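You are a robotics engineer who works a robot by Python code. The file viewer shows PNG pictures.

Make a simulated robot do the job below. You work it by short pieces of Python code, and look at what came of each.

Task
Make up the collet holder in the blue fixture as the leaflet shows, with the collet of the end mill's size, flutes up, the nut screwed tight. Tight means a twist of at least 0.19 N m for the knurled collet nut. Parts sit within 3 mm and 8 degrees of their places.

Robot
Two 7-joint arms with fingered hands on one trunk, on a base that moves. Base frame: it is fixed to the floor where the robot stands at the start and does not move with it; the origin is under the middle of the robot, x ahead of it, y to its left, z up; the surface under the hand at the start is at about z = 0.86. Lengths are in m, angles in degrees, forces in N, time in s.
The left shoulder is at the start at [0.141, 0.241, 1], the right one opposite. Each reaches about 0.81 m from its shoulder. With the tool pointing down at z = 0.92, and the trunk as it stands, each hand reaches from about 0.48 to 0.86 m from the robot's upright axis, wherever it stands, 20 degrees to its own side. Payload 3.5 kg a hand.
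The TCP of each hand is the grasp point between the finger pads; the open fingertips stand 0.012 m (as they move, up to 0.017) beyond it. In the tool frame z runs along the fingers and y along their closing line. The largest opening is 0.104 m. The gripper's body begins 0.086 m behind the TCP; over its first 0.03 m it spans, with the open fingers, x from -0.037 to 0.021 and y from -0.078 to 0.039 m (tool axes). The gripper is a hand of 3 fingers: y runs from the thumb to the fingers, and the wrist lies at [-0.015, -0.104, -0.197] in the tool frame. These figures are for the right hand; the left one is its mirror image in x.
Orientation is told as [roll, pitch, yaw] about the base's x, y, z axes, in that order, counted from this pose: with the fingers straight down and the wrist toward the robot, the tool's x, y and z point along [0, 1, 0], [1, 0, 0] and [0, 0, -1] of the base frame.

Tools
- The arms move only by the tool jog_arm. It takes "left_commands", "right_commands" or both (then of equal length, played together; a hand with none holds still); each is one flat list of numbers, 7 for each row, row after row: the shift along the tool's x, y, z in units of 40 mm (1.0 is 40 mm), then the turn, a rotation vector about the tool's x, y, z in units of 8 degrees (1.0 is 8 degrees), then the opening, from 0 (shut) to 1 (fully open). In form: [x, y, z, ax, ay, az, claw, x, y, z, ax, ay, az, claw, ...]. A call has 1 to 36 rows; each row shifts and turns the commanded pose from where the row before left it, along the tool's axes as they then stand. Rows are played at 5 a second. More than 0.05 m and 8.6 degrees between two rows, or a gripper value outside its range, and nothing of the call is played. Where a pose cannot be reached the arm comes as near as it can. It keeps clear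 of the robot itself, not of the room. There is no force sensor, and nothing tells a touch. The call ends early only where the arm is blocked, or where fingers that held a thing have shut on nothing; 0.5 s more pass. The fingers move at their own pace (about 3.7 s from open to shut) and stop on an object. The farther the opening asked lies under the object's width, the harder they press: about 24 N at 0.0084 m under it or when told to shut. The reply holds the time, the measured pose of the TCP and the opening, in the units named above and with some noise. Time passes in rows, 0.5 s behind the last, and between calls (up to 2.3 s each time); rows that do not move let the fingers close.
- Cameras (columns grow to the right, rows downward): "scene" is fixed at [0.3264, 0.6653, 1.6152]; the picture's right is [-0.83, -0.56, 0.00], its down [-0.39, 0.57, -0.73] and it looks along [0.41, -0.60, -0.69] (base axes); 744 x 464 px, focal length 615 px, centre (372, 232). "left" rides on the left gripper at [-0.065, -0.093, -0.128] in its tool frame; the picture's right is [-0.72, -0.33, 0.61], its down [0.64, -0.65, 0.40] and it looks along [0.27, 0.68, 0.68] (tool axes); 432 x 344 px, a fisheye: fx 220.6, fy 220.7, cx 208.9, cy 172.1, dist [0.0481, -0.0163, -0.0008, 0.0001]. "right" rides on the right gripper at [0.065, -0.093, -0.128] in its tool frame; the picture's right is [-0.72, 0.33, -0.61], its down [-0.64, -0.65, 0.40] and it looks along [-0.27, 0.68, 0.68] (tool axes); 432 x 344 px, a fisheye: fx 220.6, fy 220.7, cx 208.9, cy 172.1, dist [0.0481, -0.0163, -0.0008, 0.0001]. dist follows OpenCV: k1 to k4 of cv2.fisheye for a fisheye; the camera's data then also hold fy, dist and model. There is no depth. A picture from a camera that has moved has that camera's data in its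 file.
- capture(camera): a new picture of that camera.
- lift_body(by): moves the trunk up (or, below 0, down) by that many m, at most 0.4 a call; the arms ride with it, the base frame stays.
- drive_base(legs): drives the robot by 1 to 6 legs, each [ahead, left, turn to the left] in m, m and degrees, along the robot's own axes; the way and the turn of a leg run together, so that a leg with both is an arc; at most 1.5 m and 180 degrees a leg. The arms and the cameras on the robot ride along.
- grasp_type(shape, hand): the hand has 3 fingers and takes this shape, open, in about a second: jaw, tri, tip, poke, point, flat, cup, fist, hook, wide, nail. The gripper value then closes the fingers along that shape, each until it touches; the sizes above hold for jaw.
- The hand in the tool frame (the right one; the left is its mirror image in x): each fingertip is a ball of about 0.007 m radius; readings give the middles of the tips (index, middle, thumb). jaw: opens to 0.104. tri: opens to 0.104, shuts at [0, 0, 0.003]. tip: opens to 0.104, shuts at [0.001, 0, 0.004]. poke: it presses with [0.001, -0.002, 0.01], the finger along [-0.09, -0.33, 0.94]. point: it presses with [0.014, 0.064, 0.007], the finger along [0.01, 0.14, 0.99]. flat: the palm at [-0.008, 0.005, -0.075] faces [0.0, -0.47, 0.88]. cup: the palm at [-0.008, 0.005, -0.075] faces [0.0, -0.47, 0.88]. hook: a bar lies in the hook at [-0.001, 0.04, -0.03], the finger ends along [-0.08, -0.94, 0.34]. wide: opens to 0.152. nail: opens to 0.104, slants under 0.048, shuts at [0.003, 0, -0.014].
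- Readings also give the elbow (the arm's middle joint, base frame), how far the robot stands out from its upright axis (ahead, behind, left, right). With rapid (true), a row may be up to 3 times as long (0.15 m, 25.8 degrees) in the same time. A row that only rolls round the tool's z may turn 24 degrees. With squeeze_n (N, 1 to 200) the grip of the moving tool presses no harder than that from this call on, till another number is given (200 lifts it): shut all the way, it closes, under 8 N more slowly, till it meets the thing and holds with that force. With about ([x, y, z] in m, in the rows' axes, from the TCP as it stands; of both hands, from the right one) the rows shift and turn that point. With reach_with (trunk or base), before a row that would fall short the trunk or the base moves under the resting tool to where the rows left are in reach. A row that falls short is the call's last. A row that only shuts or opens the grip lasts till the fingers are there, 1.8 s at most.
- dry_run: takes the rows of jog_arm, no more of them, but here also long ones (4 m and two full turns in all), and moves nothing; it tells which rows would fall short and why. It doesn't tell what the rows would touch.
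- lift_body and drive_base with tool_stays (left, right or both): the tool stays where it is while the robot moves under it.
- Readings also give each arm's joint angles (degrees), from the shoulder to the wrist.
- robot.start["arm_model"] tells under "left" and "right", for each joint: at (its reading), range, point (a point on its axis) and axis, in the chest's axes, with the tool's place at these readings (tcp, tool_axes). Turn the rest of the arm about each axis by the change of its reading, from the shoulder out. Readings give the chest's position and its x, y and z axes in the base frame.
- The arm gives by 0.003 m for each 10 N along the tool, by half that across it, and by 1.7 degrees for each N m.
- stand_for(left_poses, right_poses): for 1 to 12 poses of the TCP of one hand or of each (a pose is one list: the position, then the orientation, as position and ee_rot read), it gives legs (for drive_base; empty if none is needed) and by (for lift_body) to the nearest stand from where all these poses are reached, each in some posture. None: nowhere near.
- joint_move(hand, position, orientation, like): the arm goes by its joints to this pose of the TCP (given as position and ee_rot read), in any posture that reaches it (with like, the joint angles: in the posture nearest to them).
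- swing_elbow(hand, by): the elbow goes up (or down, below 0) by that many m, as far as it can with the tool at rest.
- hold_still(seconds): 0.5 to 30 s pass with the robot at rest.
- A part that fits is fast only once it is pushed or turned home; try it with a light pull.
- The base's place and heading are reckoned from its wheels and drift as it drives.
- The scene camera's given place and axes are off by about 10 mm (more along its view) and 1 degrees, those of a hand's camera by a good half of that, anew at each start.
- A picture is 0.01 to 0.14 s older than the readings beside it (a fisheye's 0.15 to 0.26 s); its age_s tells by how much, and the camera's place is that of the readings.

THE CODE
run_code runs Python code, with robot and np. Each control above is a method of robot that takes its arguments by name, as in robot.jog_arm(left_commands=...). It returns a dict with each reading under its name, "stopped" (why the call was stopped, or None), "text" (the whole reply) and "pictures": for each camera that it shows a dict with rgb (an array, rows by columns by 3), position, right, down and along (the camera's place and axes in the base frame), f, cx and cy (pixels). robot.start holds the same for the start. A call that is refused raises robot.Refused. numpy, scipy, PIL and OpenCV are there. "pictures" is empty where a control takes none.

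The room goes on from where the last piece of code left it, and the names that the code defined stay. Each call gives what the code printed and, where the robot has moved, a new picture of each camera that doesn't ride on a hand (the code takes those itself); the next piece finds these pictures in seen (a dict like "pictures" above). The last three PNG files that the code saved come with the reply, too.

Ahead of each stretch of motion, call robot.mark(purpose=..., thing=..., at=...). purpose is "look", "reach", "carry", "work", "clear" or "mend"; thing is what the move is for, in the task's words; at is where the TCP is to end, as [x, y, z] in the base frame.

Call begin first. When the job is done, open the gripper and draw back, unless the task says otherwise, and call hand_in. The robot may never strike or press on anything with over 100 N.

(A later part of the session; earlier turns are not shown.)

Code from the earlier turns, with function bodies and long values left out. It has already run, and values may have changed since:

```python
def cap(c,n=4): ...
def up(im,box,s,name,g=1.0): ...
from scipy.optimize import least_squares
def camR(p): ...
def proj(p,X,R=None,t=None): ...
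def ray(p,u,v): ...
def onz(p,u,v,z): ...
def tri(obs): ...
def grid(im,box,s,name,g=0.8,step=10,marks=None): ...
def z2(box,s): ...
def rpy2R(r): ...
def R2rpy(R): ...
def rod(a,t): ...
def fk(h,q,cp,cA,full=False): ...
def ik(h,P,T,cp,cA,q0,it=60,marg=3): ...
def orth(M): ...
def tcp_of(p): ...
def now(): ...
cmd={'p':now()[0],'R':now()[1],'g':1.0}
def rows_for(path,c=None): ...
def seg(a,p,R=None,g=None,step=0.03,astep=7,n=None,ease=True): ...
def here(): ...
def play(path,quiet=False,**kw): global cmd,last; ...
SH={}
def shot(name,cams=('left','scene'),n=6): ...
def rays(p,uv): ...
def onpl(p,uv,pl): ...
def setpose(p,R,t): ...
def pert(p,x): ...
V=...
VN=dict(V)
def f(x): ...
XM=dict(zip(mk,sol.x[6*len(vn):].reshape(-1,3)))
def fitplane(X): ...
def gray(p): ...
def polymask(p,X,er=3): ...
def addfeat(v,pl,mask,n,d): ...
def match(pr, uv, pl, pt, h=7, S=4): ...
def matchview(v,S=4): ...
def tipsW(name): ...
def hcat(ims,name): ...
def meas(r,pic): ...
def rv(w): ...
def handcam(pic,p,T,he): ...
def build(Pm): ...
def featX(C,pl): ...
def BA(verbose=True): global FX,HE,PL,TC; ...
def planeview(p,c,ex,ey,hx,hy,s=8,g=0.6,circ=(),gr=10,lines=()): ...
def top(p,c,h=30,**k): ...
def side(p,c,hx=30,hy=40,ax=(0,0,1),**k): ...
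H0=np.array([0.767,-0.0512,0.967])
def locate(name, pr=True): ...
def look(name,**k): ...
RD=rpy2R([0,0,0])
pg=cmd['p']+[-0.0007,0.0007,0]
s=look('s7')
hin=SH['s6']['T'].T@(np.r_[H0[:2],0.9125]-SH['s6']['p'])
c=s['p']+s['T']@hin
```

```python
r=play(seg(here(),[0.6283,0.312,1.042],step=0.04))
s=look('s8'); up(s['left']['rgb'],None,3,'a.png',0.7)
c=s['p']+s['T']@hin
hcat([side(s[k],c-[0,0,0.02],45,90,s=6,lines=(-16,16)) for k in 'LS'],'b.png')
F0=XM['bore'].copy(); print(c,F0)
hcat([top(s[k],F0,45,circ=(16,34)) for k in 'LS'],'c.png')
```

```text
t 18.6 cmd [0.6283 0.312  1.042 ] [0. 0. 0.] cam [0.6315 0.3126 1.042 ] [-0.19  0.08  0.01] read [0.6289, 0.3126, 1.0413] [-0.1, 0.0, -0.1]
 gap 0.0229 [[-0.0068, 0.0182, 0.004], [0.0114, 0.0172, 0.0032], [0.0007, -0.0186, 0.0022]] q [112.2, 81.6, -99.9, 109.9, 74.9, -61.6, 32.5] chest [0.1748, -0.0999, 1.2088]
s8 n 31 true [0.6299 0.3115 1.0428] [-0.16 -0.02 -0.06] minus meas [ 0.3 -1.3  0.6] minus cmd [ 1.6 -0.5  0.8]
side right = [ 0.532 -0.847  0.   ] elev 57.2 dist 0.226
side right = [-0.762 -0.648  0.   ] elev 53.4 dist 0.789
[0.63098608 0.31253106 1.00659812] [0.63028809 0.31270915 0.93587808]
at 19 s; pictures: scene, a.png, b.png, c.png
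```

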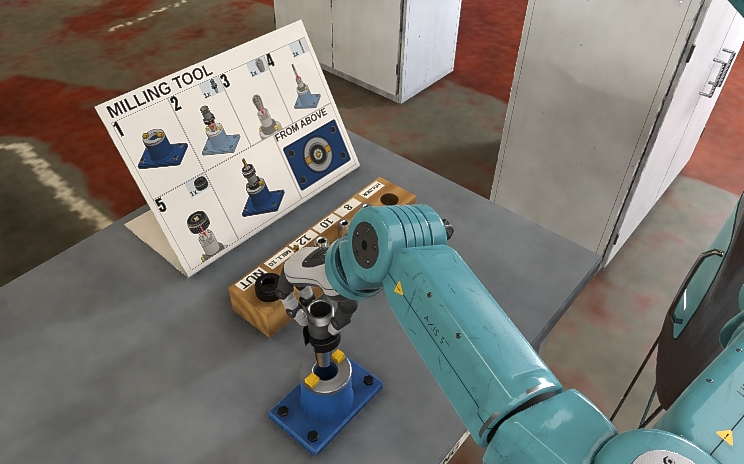

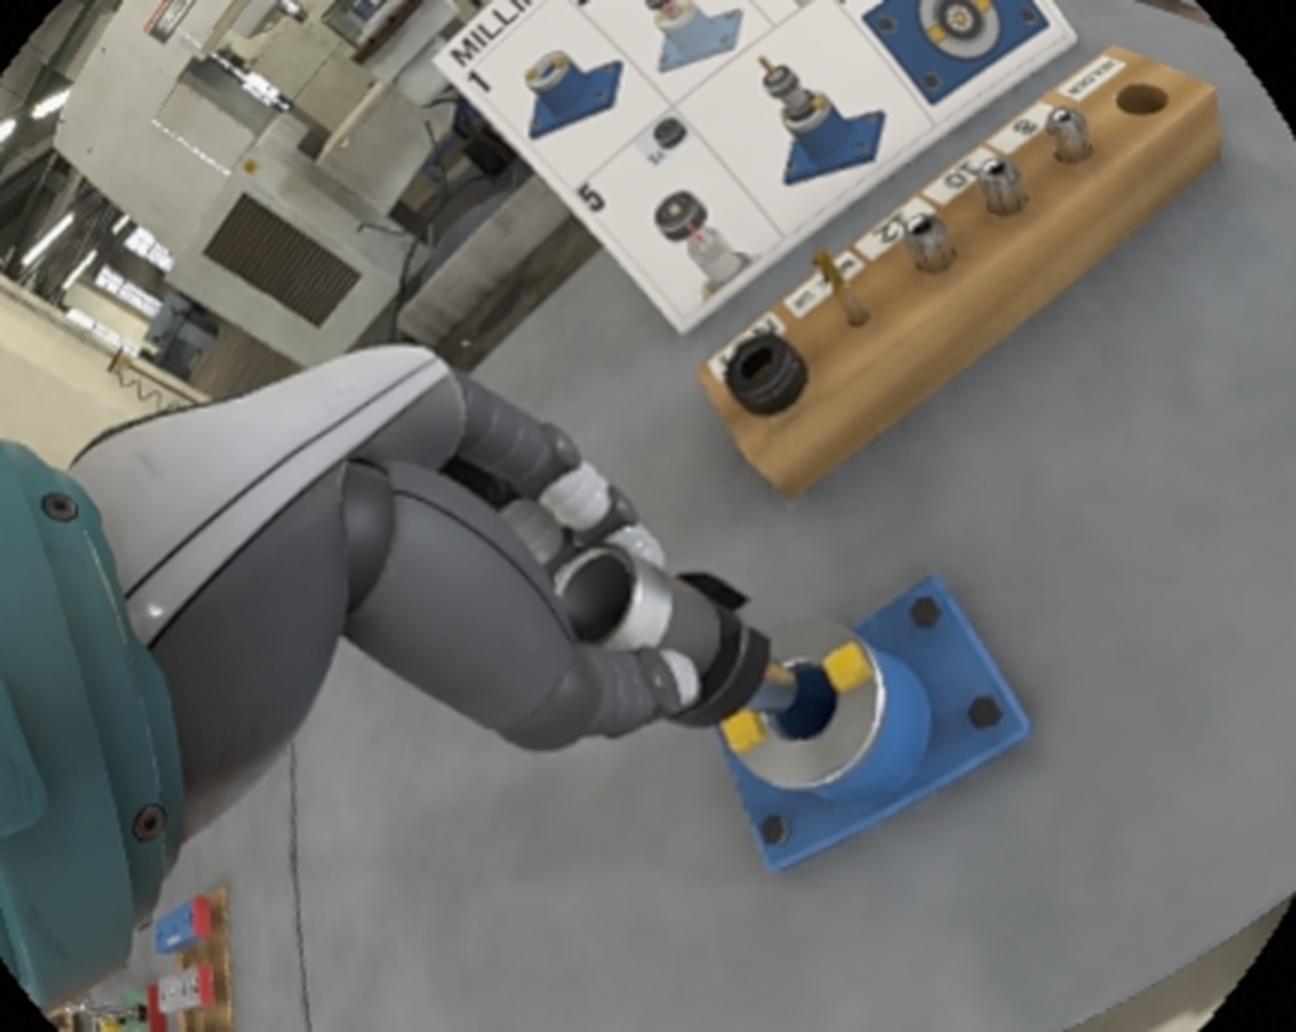

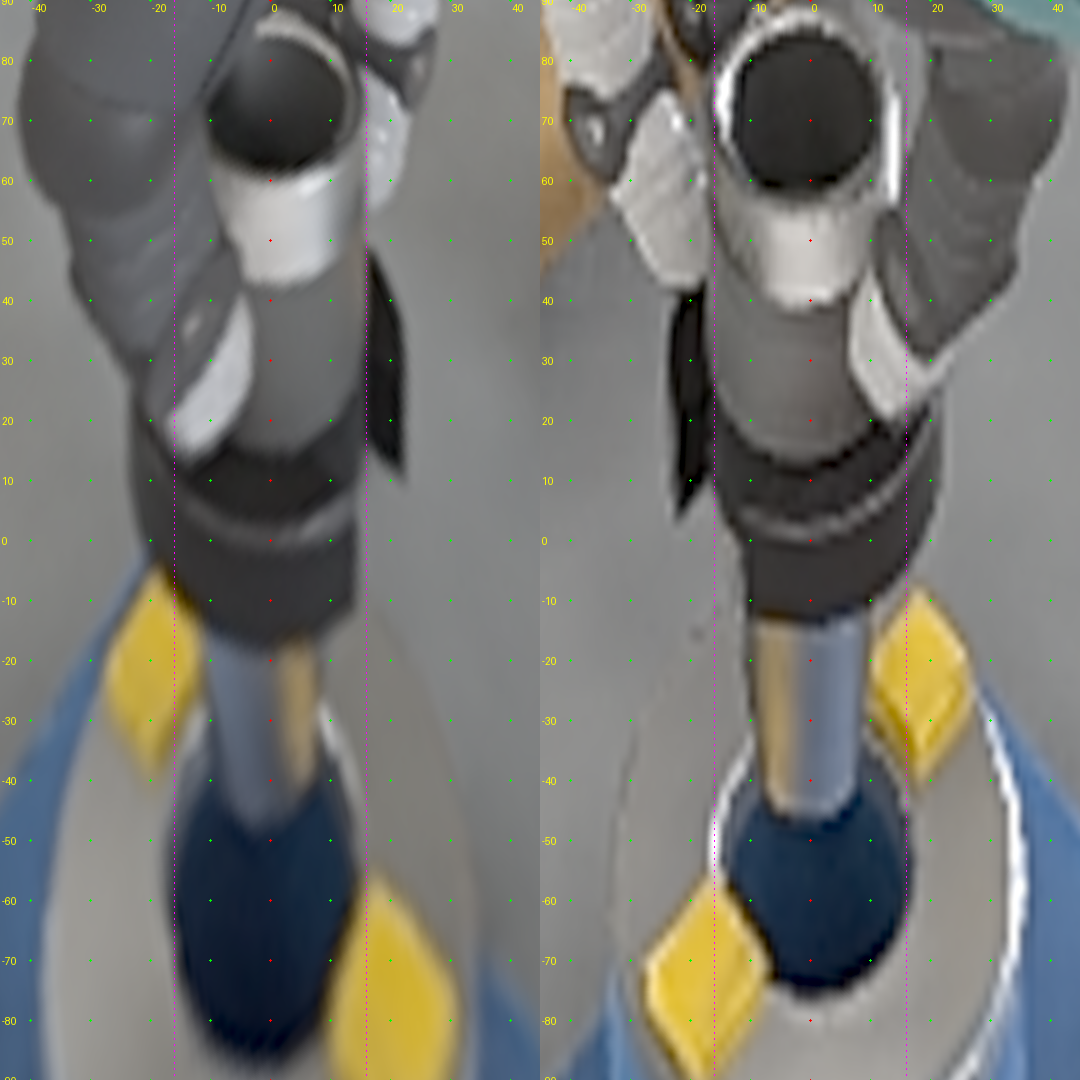

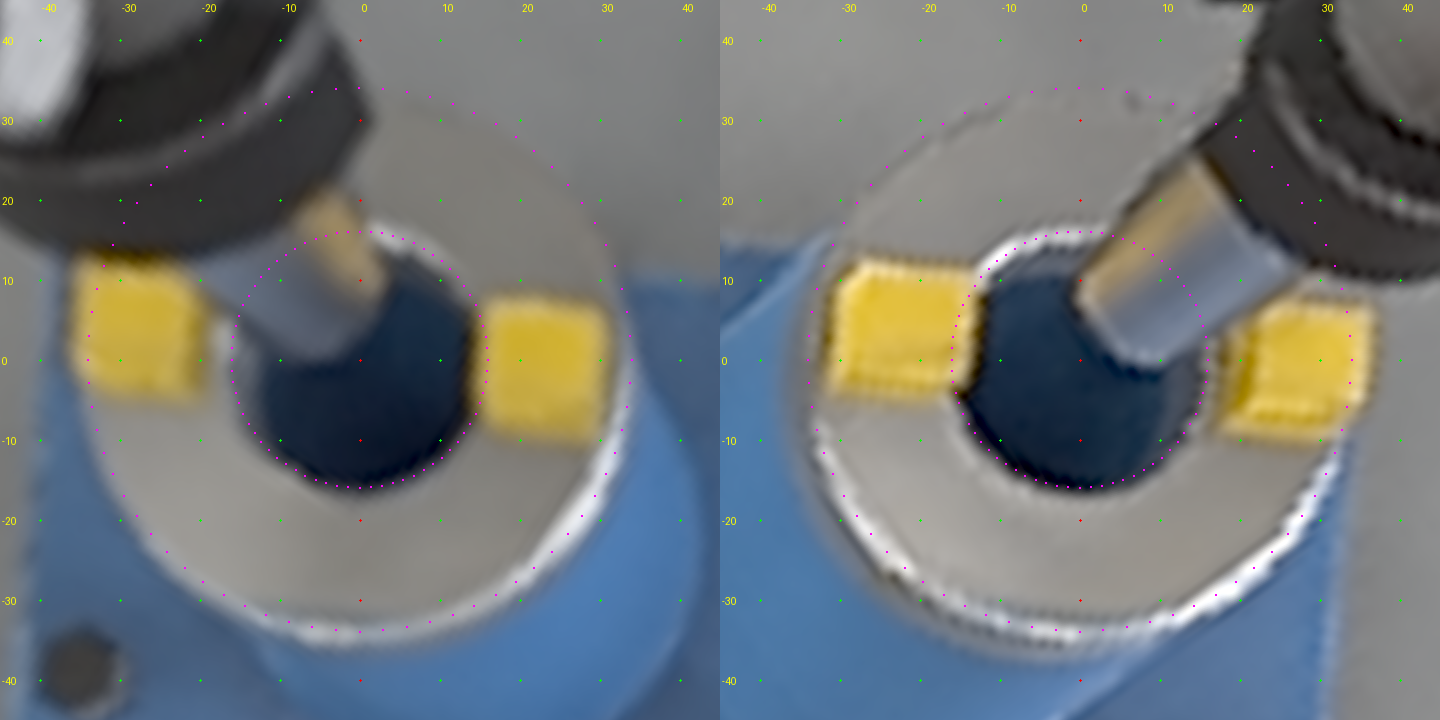

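```python
RH=rpy2R([-0.4,-1.2,0])
a=seg(here(),[0.6257,0.3123,1.022],RH,n=3,ease=False)
r=play(a+seg(a[-1],[0.6257,0.3123,0.984],n=5,ease=False))
s=look('s9'); up(s['left']['rgb'],(170,140,340,300),6,'a.png',0.6)
hcat([side(s[k],F0+[0,0,0.02],45,60,s=8,lines=(-23,23)) for k in 'LS'],'b.png')
c=s['p']+s['T']@hin; print(c)
hcat([top(s[k],np.r_[F0[:2],c[2]],45,circ=(23,),g=0.5) for k in 'LS'],'c.png')
```

```text
t 20.6 cmd [0.6257 0.3123 0.984 ] [-0.4 -1.2 -0. ] cam [0.6283 0.3133 0.9842] [-0.37 -1.05 -0.04] read [0.6271, 0.3125, 0.9848] [-0.2, -1.1, -0.1]
 gap 0.0229 [[-0.0068, 0.0182, 0.004], [0.0114, 0.0172, 0.0032], [-0.0002, -0.0191, 0.0027]] q [104.8, 82.8, -103.1, 111.2, 67.3, -51.9, 36.8] chest [0.1748, -0.1, 1.2088]
s9 n 18 true [0.6265 0.3138 0.9875] [-0.33 -1.06 -0.04] minus meas [-0.6  0.6  2.7] minus cmd [0.8 1.5 3.5]
side right = [ 0.499 -0.867  0.   ] elev 52.5 dist 0.206
side right = [-0.762 -0.647  0.   ] elev 54.8 dist 0.813
[0.62818676 0.31470559 0.95130482]
at 21 s; pictures: scene, a.png, b.png, c.png
```

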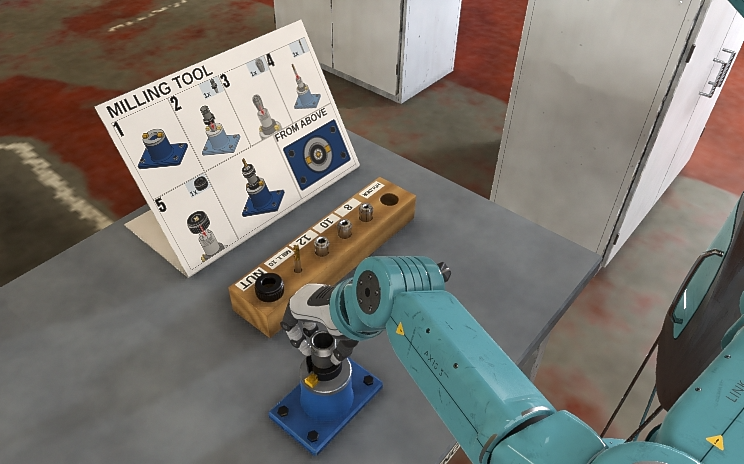

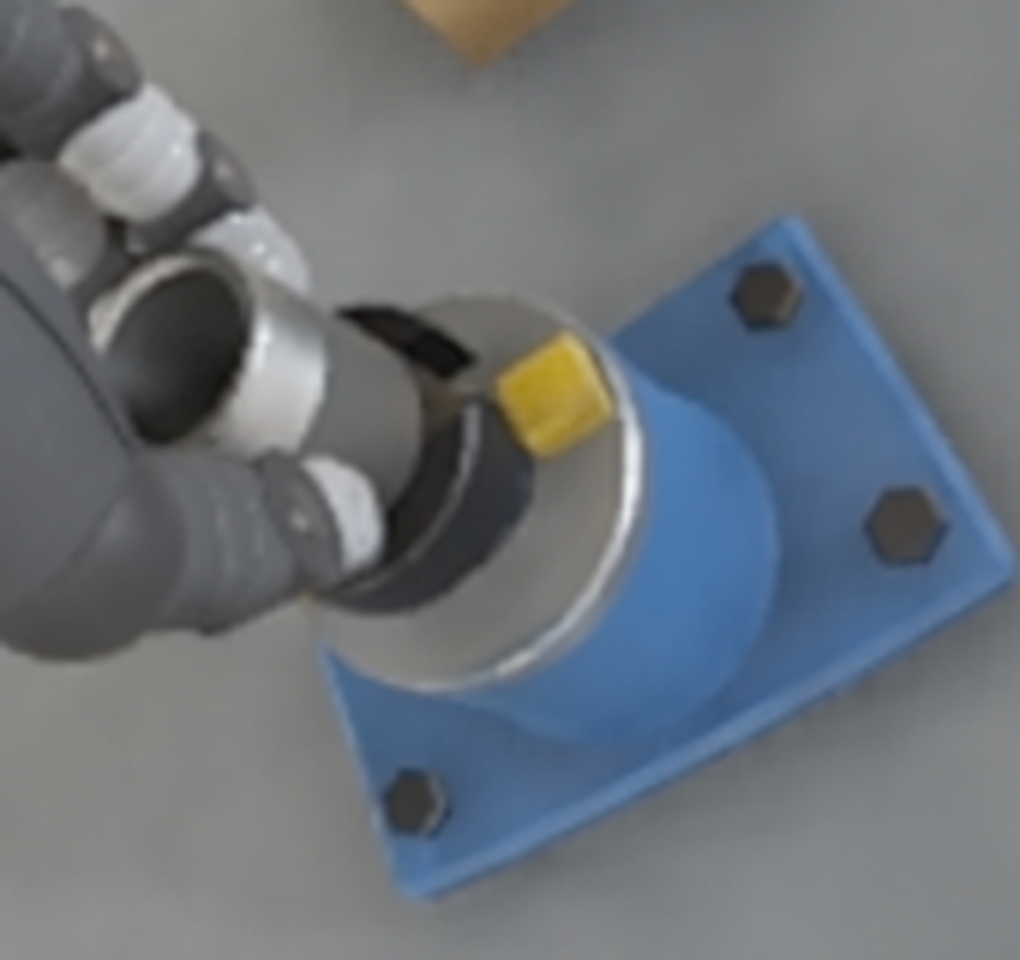

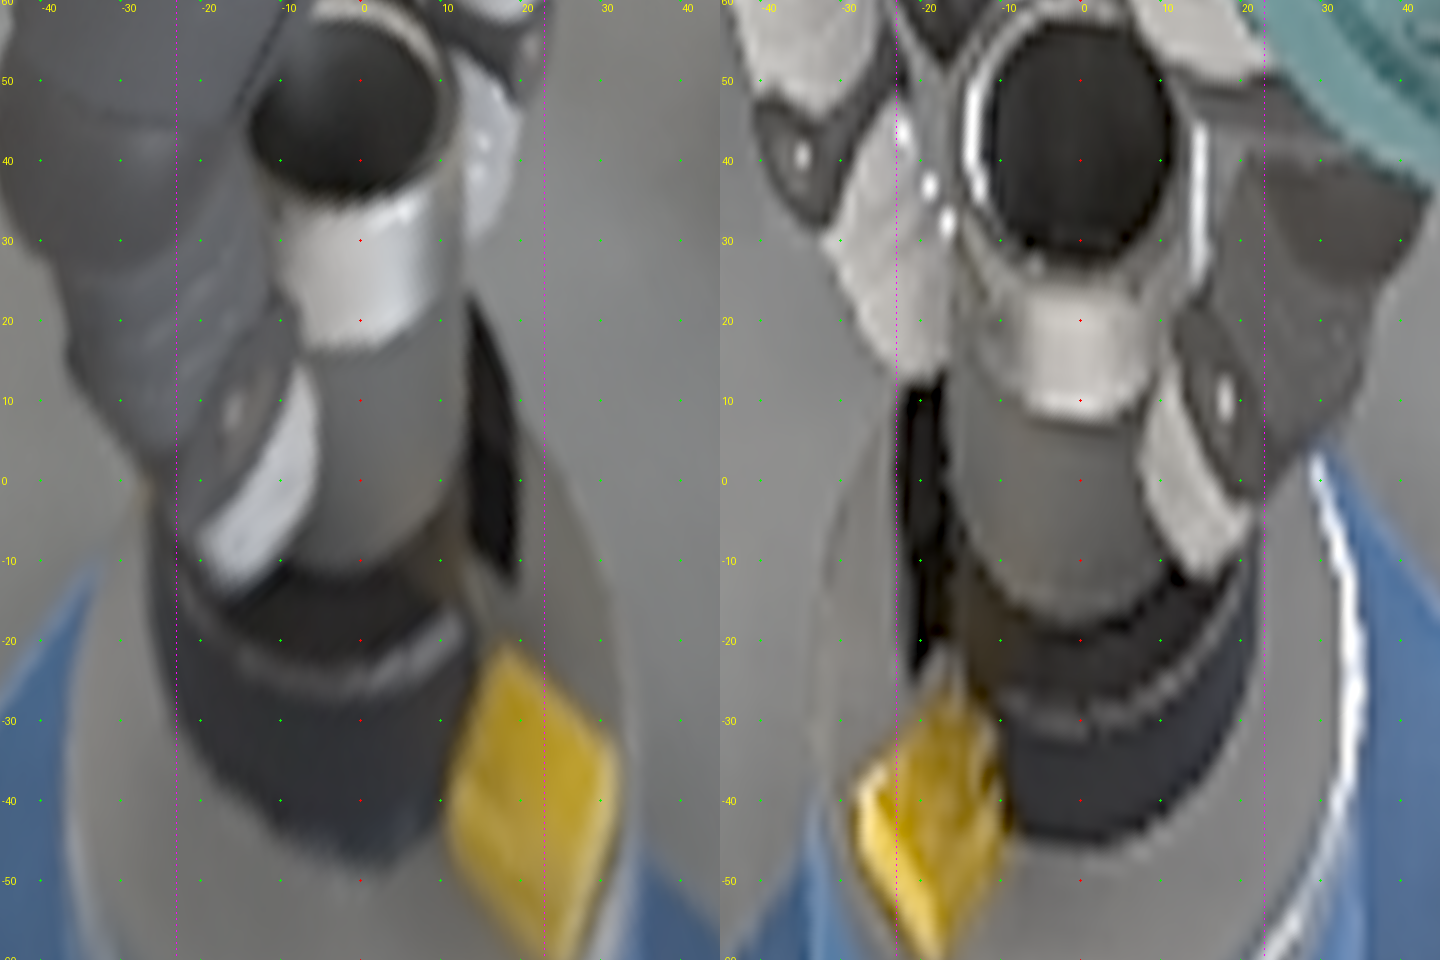

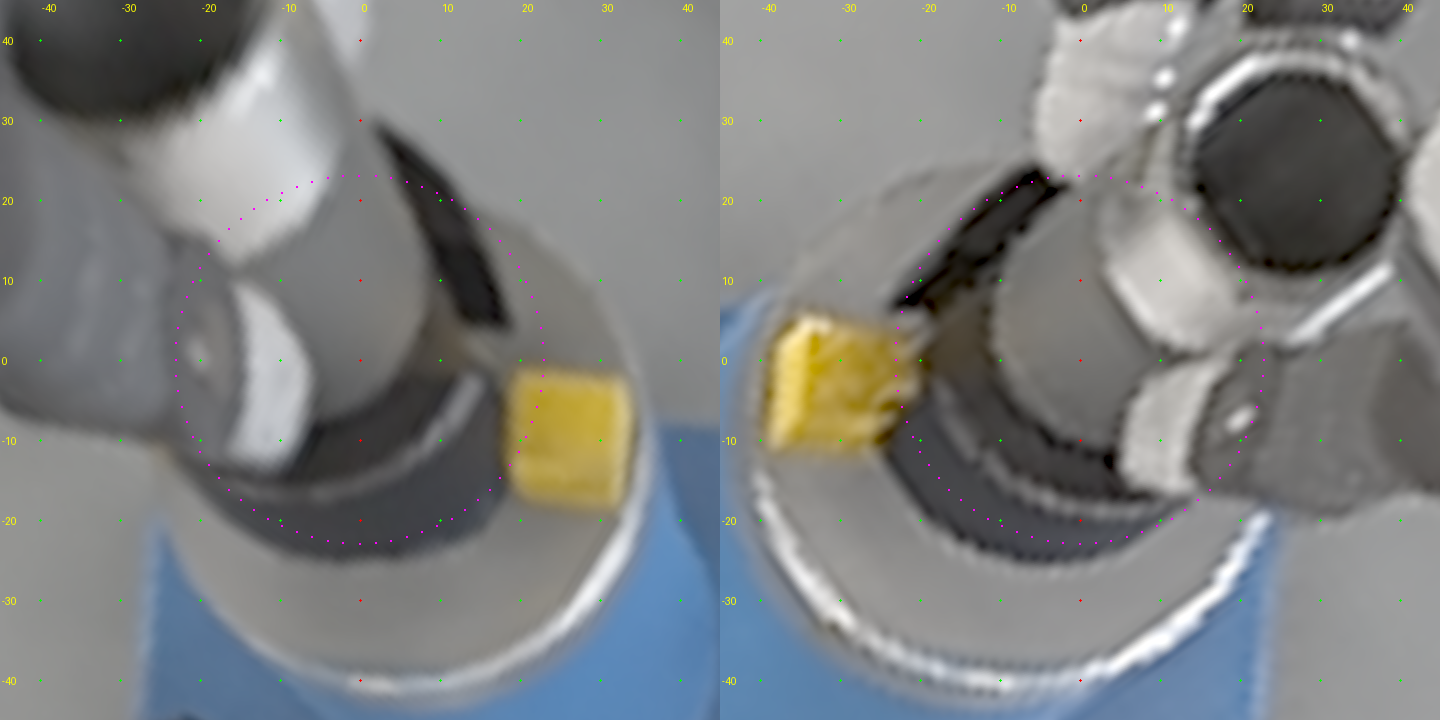

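```python
a=seg(here(),[0.6261,0.311,0.9825],n=1,ease=False)
r=play(a+seg(a[-1],[0.6261,0.311,0.9705],n=5,ease=False))
s=look('s10'); hcat([up(SH[k]['left']['rgb'],(170,150,300,280),6,None,0.6) for k in('s9','s10')],'a.png')
hcat([side(s[k],F0+[0,0,0.02],45,60,s=8,lines=(-23,23)) for k in 'LS'],'b.png')
hcat([top(s[k],F0,45,circ=(23,34),g=0.5) for k in 'LS'],'c.png')
```

```text
t 22.1 cmd [0.6261 0.311  0.9705] [-0.4 -1.2 -0. ] cam [0.6296 0.3124 0.9747] [-0.36 -1.3  -0.08] read [0.6278, 0.3121, 0.9755] [-0.2, -1.3, -0.2]
 gap 0.023 [[-0.0068, 0.0182, 0.004], [0.0114, 0.0172, 0.0032], [-0.0009, -0.0187, 0.0019]] q [103.3, 82.5, -103.6, 111.0, 65.6, -50.1, 38.0] chest [0.1746, -0.1002, 1.2089]
s10 n 17 true [0.6274 0.3122 0.9744] [-0.26 -1.26 -0.16] minus meas [-0.7 -0.3 -0.8] minus cmd [1.3 1.2 3.9]
side right = [ 0.509 -0.861  0.   ] elev 50.0 dist 0.196
side right = [-0.762 -0.647  0.   ] elev 54.8 dist 0.813
at 22 s; pictures: scene, a.png, b.png, c.png
```

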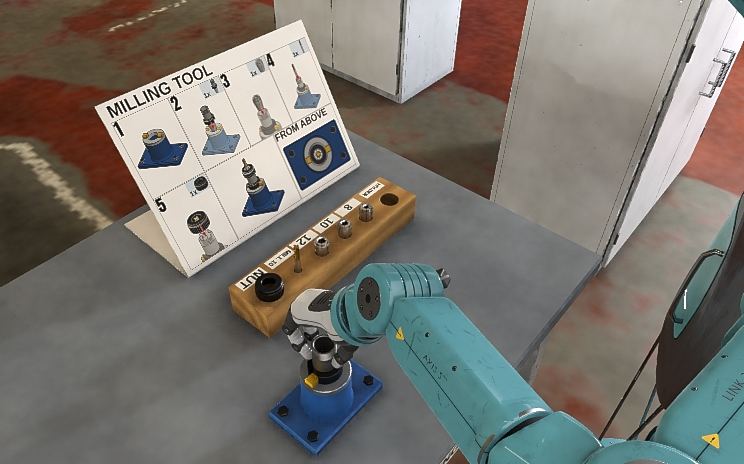

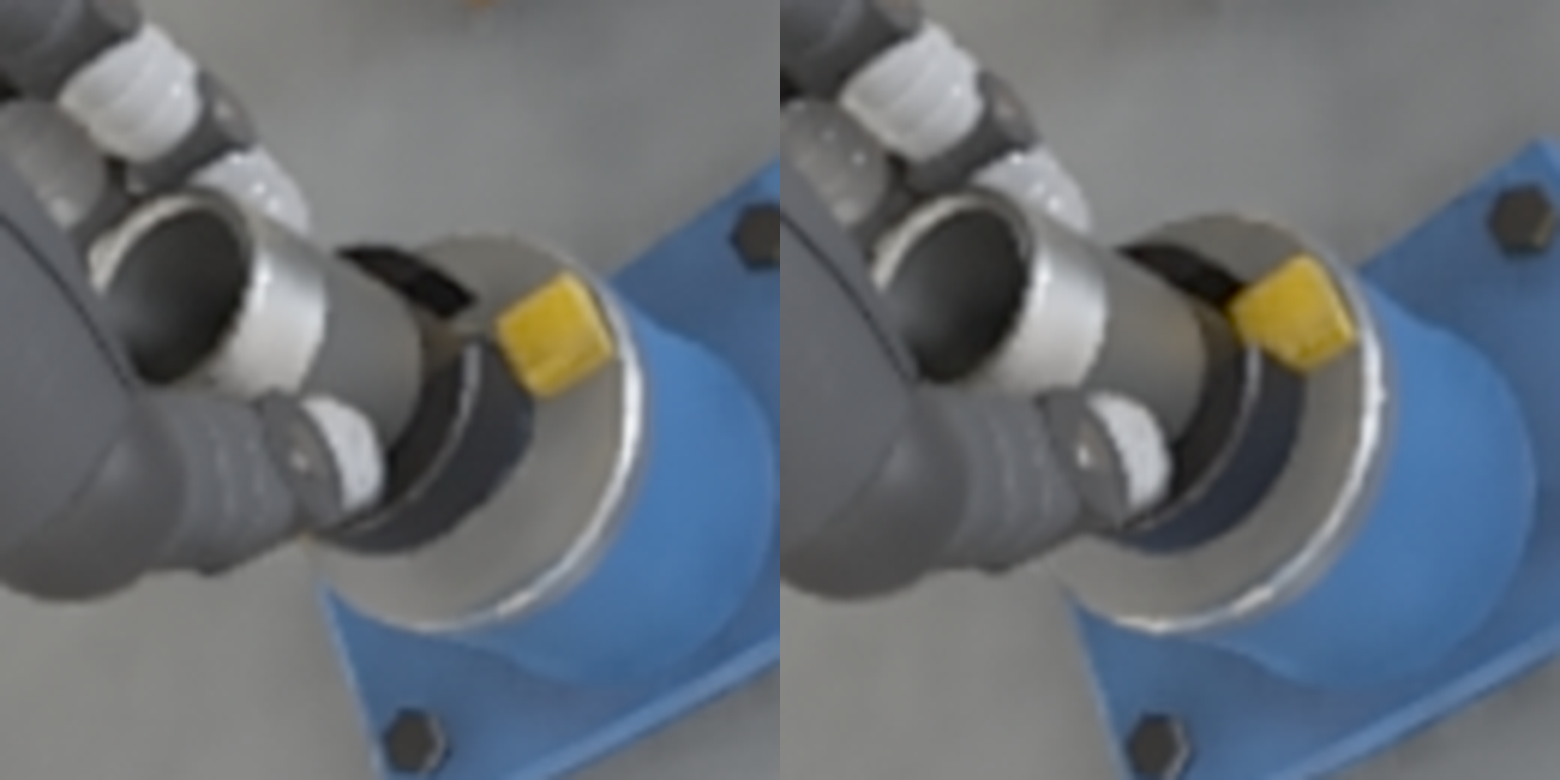

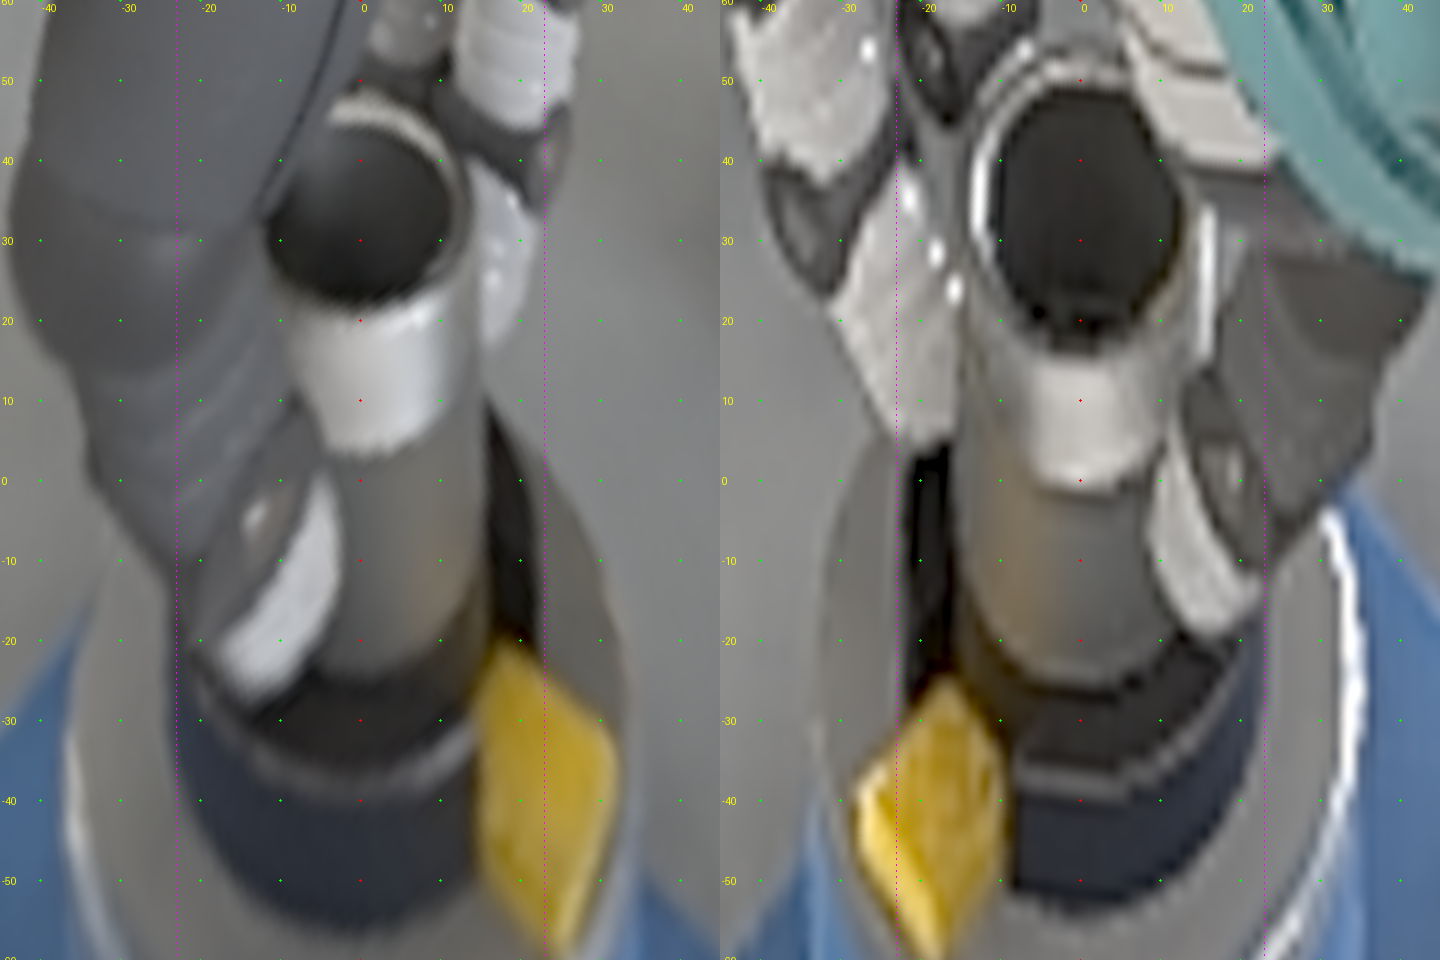

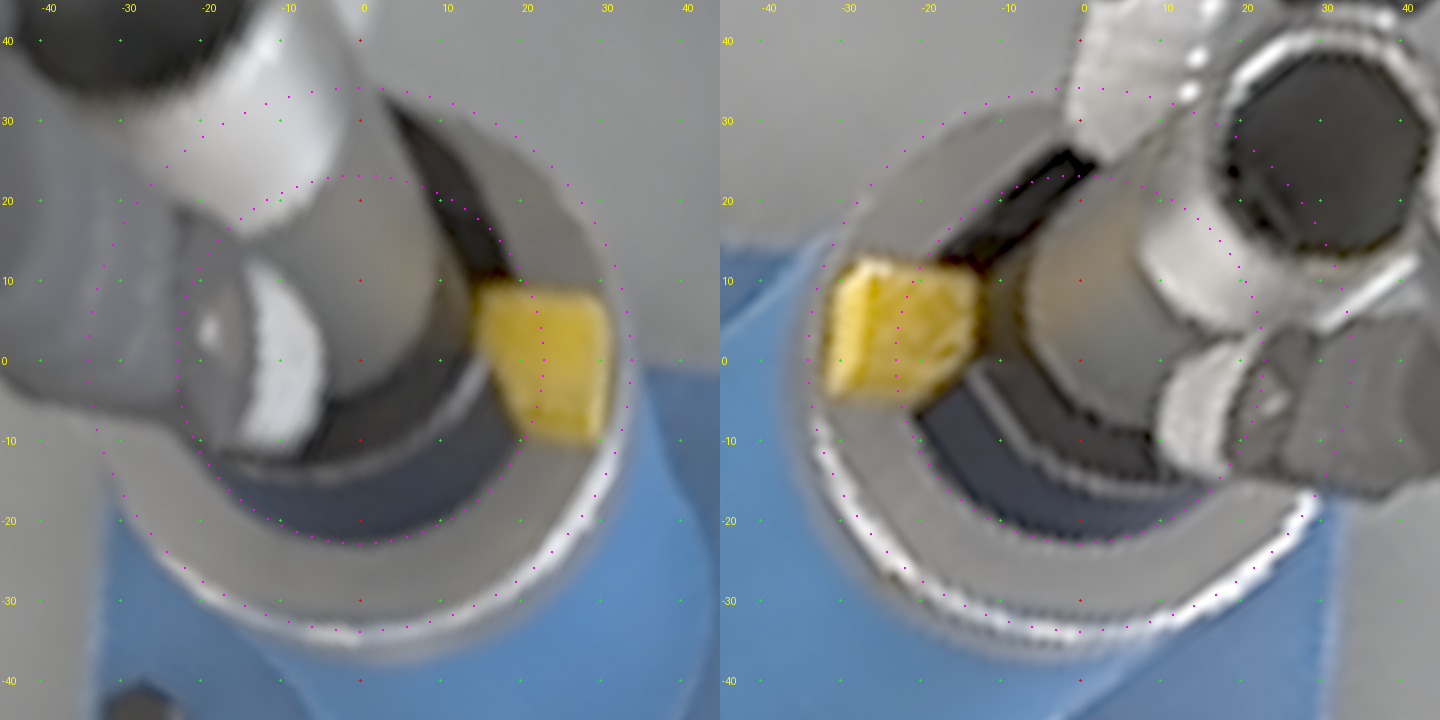

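```python
robot.mark(purpose='clear',thing='collet holder',at=[0.628,0.311,1.025])
p1=np.array([0.6265,0.3115,0.9745])
a=[(p1,RH,0.3),(p1,RH,0.45)]
r=play(a+seg(a[-1],[0.6275,0.3115,1.025],RD,0.45,n=5))
s=look('s11'); up(s['left']['rgb'],None,3,'a.png',0.7)
HT=np.array([0.6298,0.313,0.990])
hcat([top(s[k],HT,30,circ=(12,16),g=0.6) for k in 'LS'],'b.png')
hcat([side(s[k],F0+[0,0,0.02],45,60,s=8,lines=(-23,23)) for k in 'LS'],'c.png')
```

```text
t 24.7 cmd [0.6275 0.3115 1.025 ] [-0.  0. -0.] cam [0.6285 0.311  1.0276] [-0.03  0.19  0.01] read [0.6269, 0.3128, 1.028] [0.0, 0.1, -0.1]
 gap 0.0463 [[-0.0055, 0.0302, 0.0046], [0.0112, 0.0313, 0.0042], [0.0004, -0.0314, 0.0026]] q [107.9, 82.0, -98.0, 110.5, 73.0, -59.9, 33.3] chest [0.1746, -0.1002, 1.2088]
s11 n 26 true [0.6272 0.3125 1.0249] [ 0.02  0.14 -0.04] minus meas [-0.2  0.4 -3. ] minus cmd [-0.3  1.  -0.1]
side right = [ 0.523 -0.852  0.   ] elev 58.6 dist 0.237
side right = [-0.762 -0.647  0.   ] elev 54.8 dist 0.813
at 25 s; pictures: scene, a.png, b.png, c.png
```

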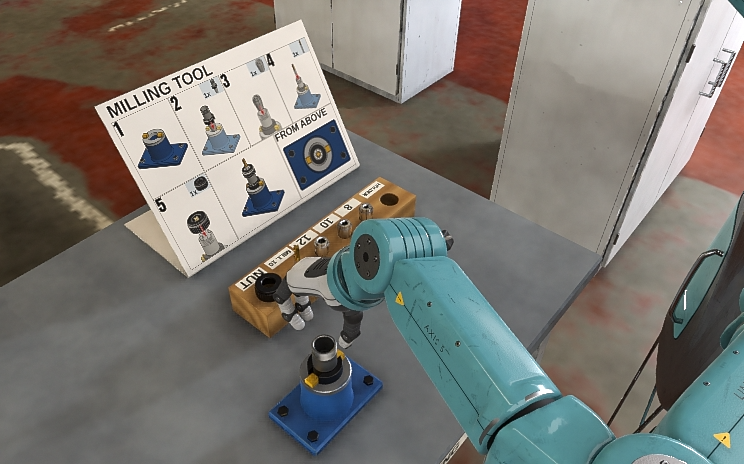

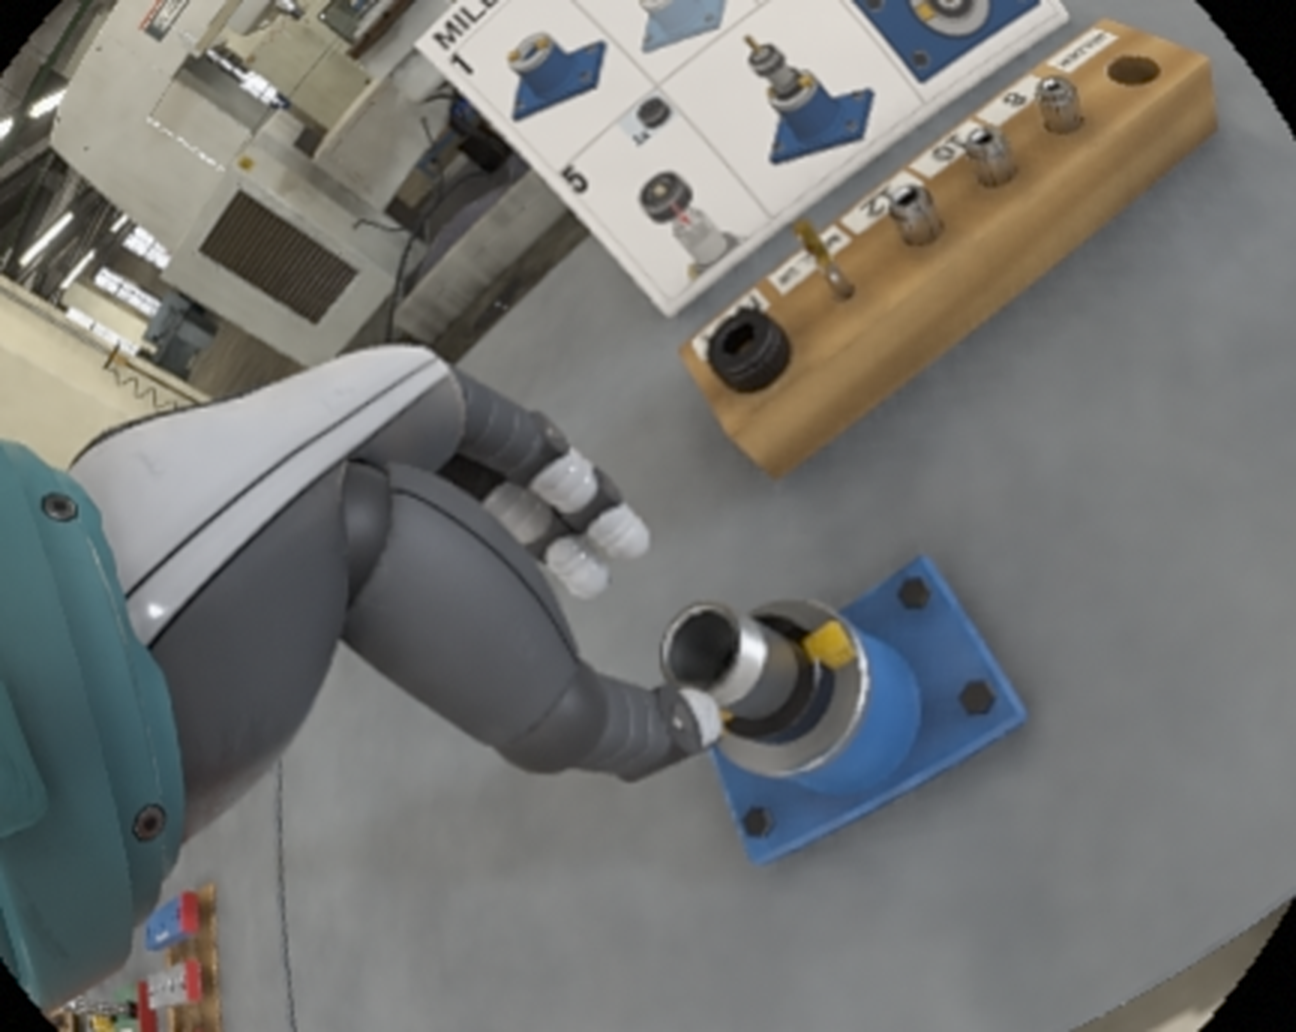

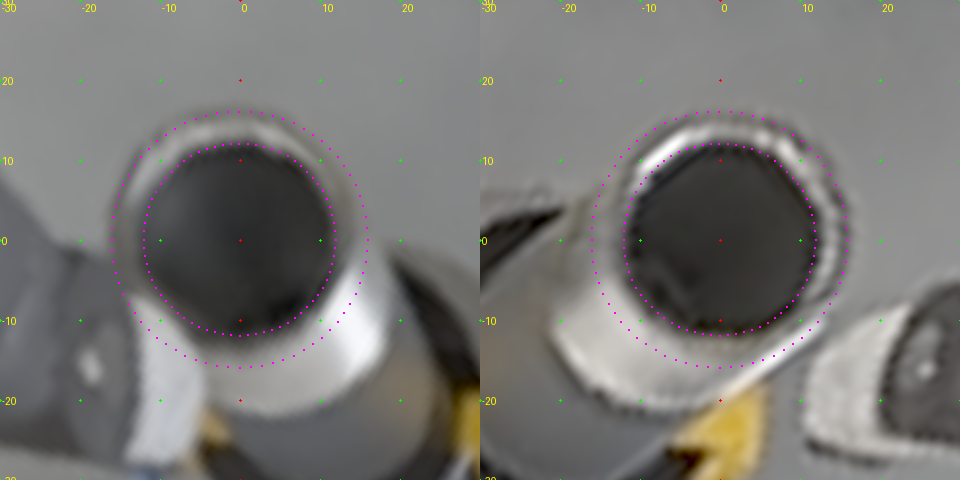

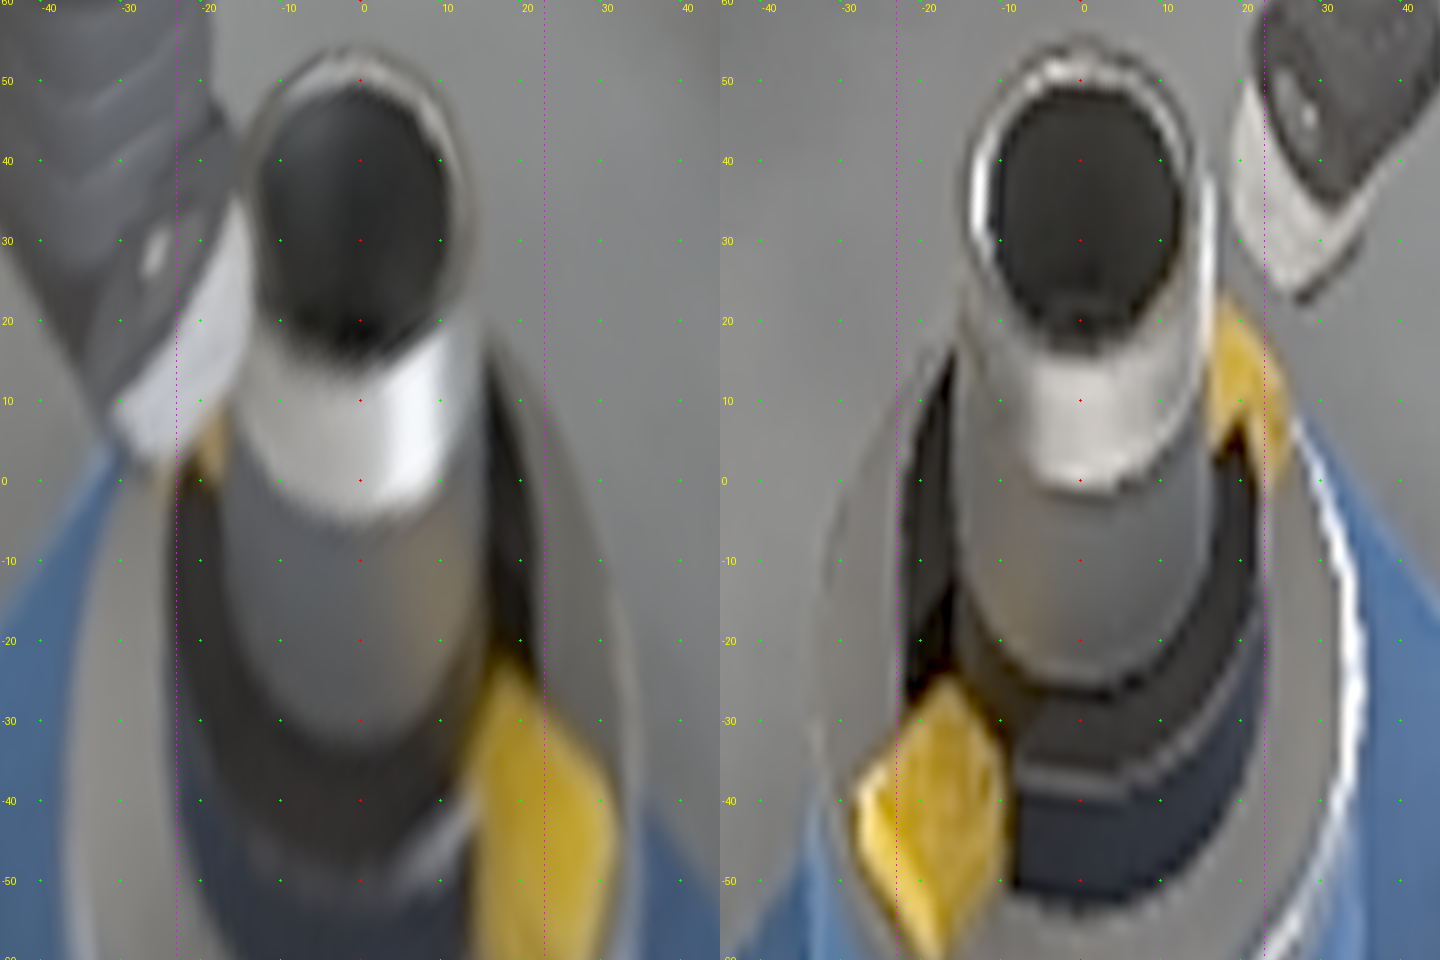

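```python
C0=XM['c10'].copy()
robot.mark(purpose='reach',thing='collet 10',at=[0.778,0.067,0.932])
cmd['p']=cmd['p']+[0,0,0.0025]
def arc(a,p,R,g,n,zlate=2.5):
    # flowing path: level travel first and the descent late (or, zlate<0, the rise early)
    out=seg(a,p,R,g,n=n); p=np.array(p,float); res=[]
    for i,(q,Rq,gq) in enumerate(out):
        t=(i+1)/n; t=t**zlate if zlate>0 else 1-(1-t)**(-zlate); s_=t*t*(3-2*t)
        q=q.copy(); q[2]=a[0][2]+(p[2]-a[0][2])*s_; res.append((q,Rq,gq))
    return res
r=play(arc(here(),[C0[0]-0.002,C0[1]-0.0015,0.972],RD,0.38,12))
s=look('s12'); up(s['left']['rgb'],None,3,'a.png',0.7)
hcat([top(p,C0,20,s=10,circ=(5,12)) for p in (s['L'],V['L3'],s['S'],V['s5'])],'b.png')
hcat([side(p,C0-[0,0,0.012],20,35,s=10,lines=(-12,12)) for p in (s['L'],V['s11'],s['S'],V['s5'])],'c.png')
```

```text
t 27.6 cmd [0.7767 0.0666 0.972 ] [0. 0. 0.] cam [0.7786 0.0666 0.9715] [ 0.02  0.19 -0.07] read [0.7751, 0.0671, 0.9709] [0.1, 0.1, 0.0]
 gap 0.04 [[-0.0062, 0.027, 0.0042], [0.0112, 0.0271, 0.0039], [0.0001, -0.0284, 0.0031]] q [98.5, 31.0, -99.1, 79.8, 61.1, -59.7, 59.2] chest [0.1746, -0.1002, 1.2084]
s12 n 49 true [0.7766 0.069  0.9699] [ 0.04  0.19 -0.05] minus meas [ 0.1  1.5 -1.4] minus cmd [-0.1  2.4 -2.1]
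side right = [ 0.521 -0.853  0.   ] elev 55.4 dist 0.215
side right = [-0.579 -0.815  0.   ] elev 36.7 dist 0.388
side right = [-0.8 -0.6  0. ] elev 42.6 dist 1.024
side right = [ 0.852 -0.524  0.   ] elev 35.7 dist 0.269
at 28 s; pictures: scene, a.png, b.png, c.png
```

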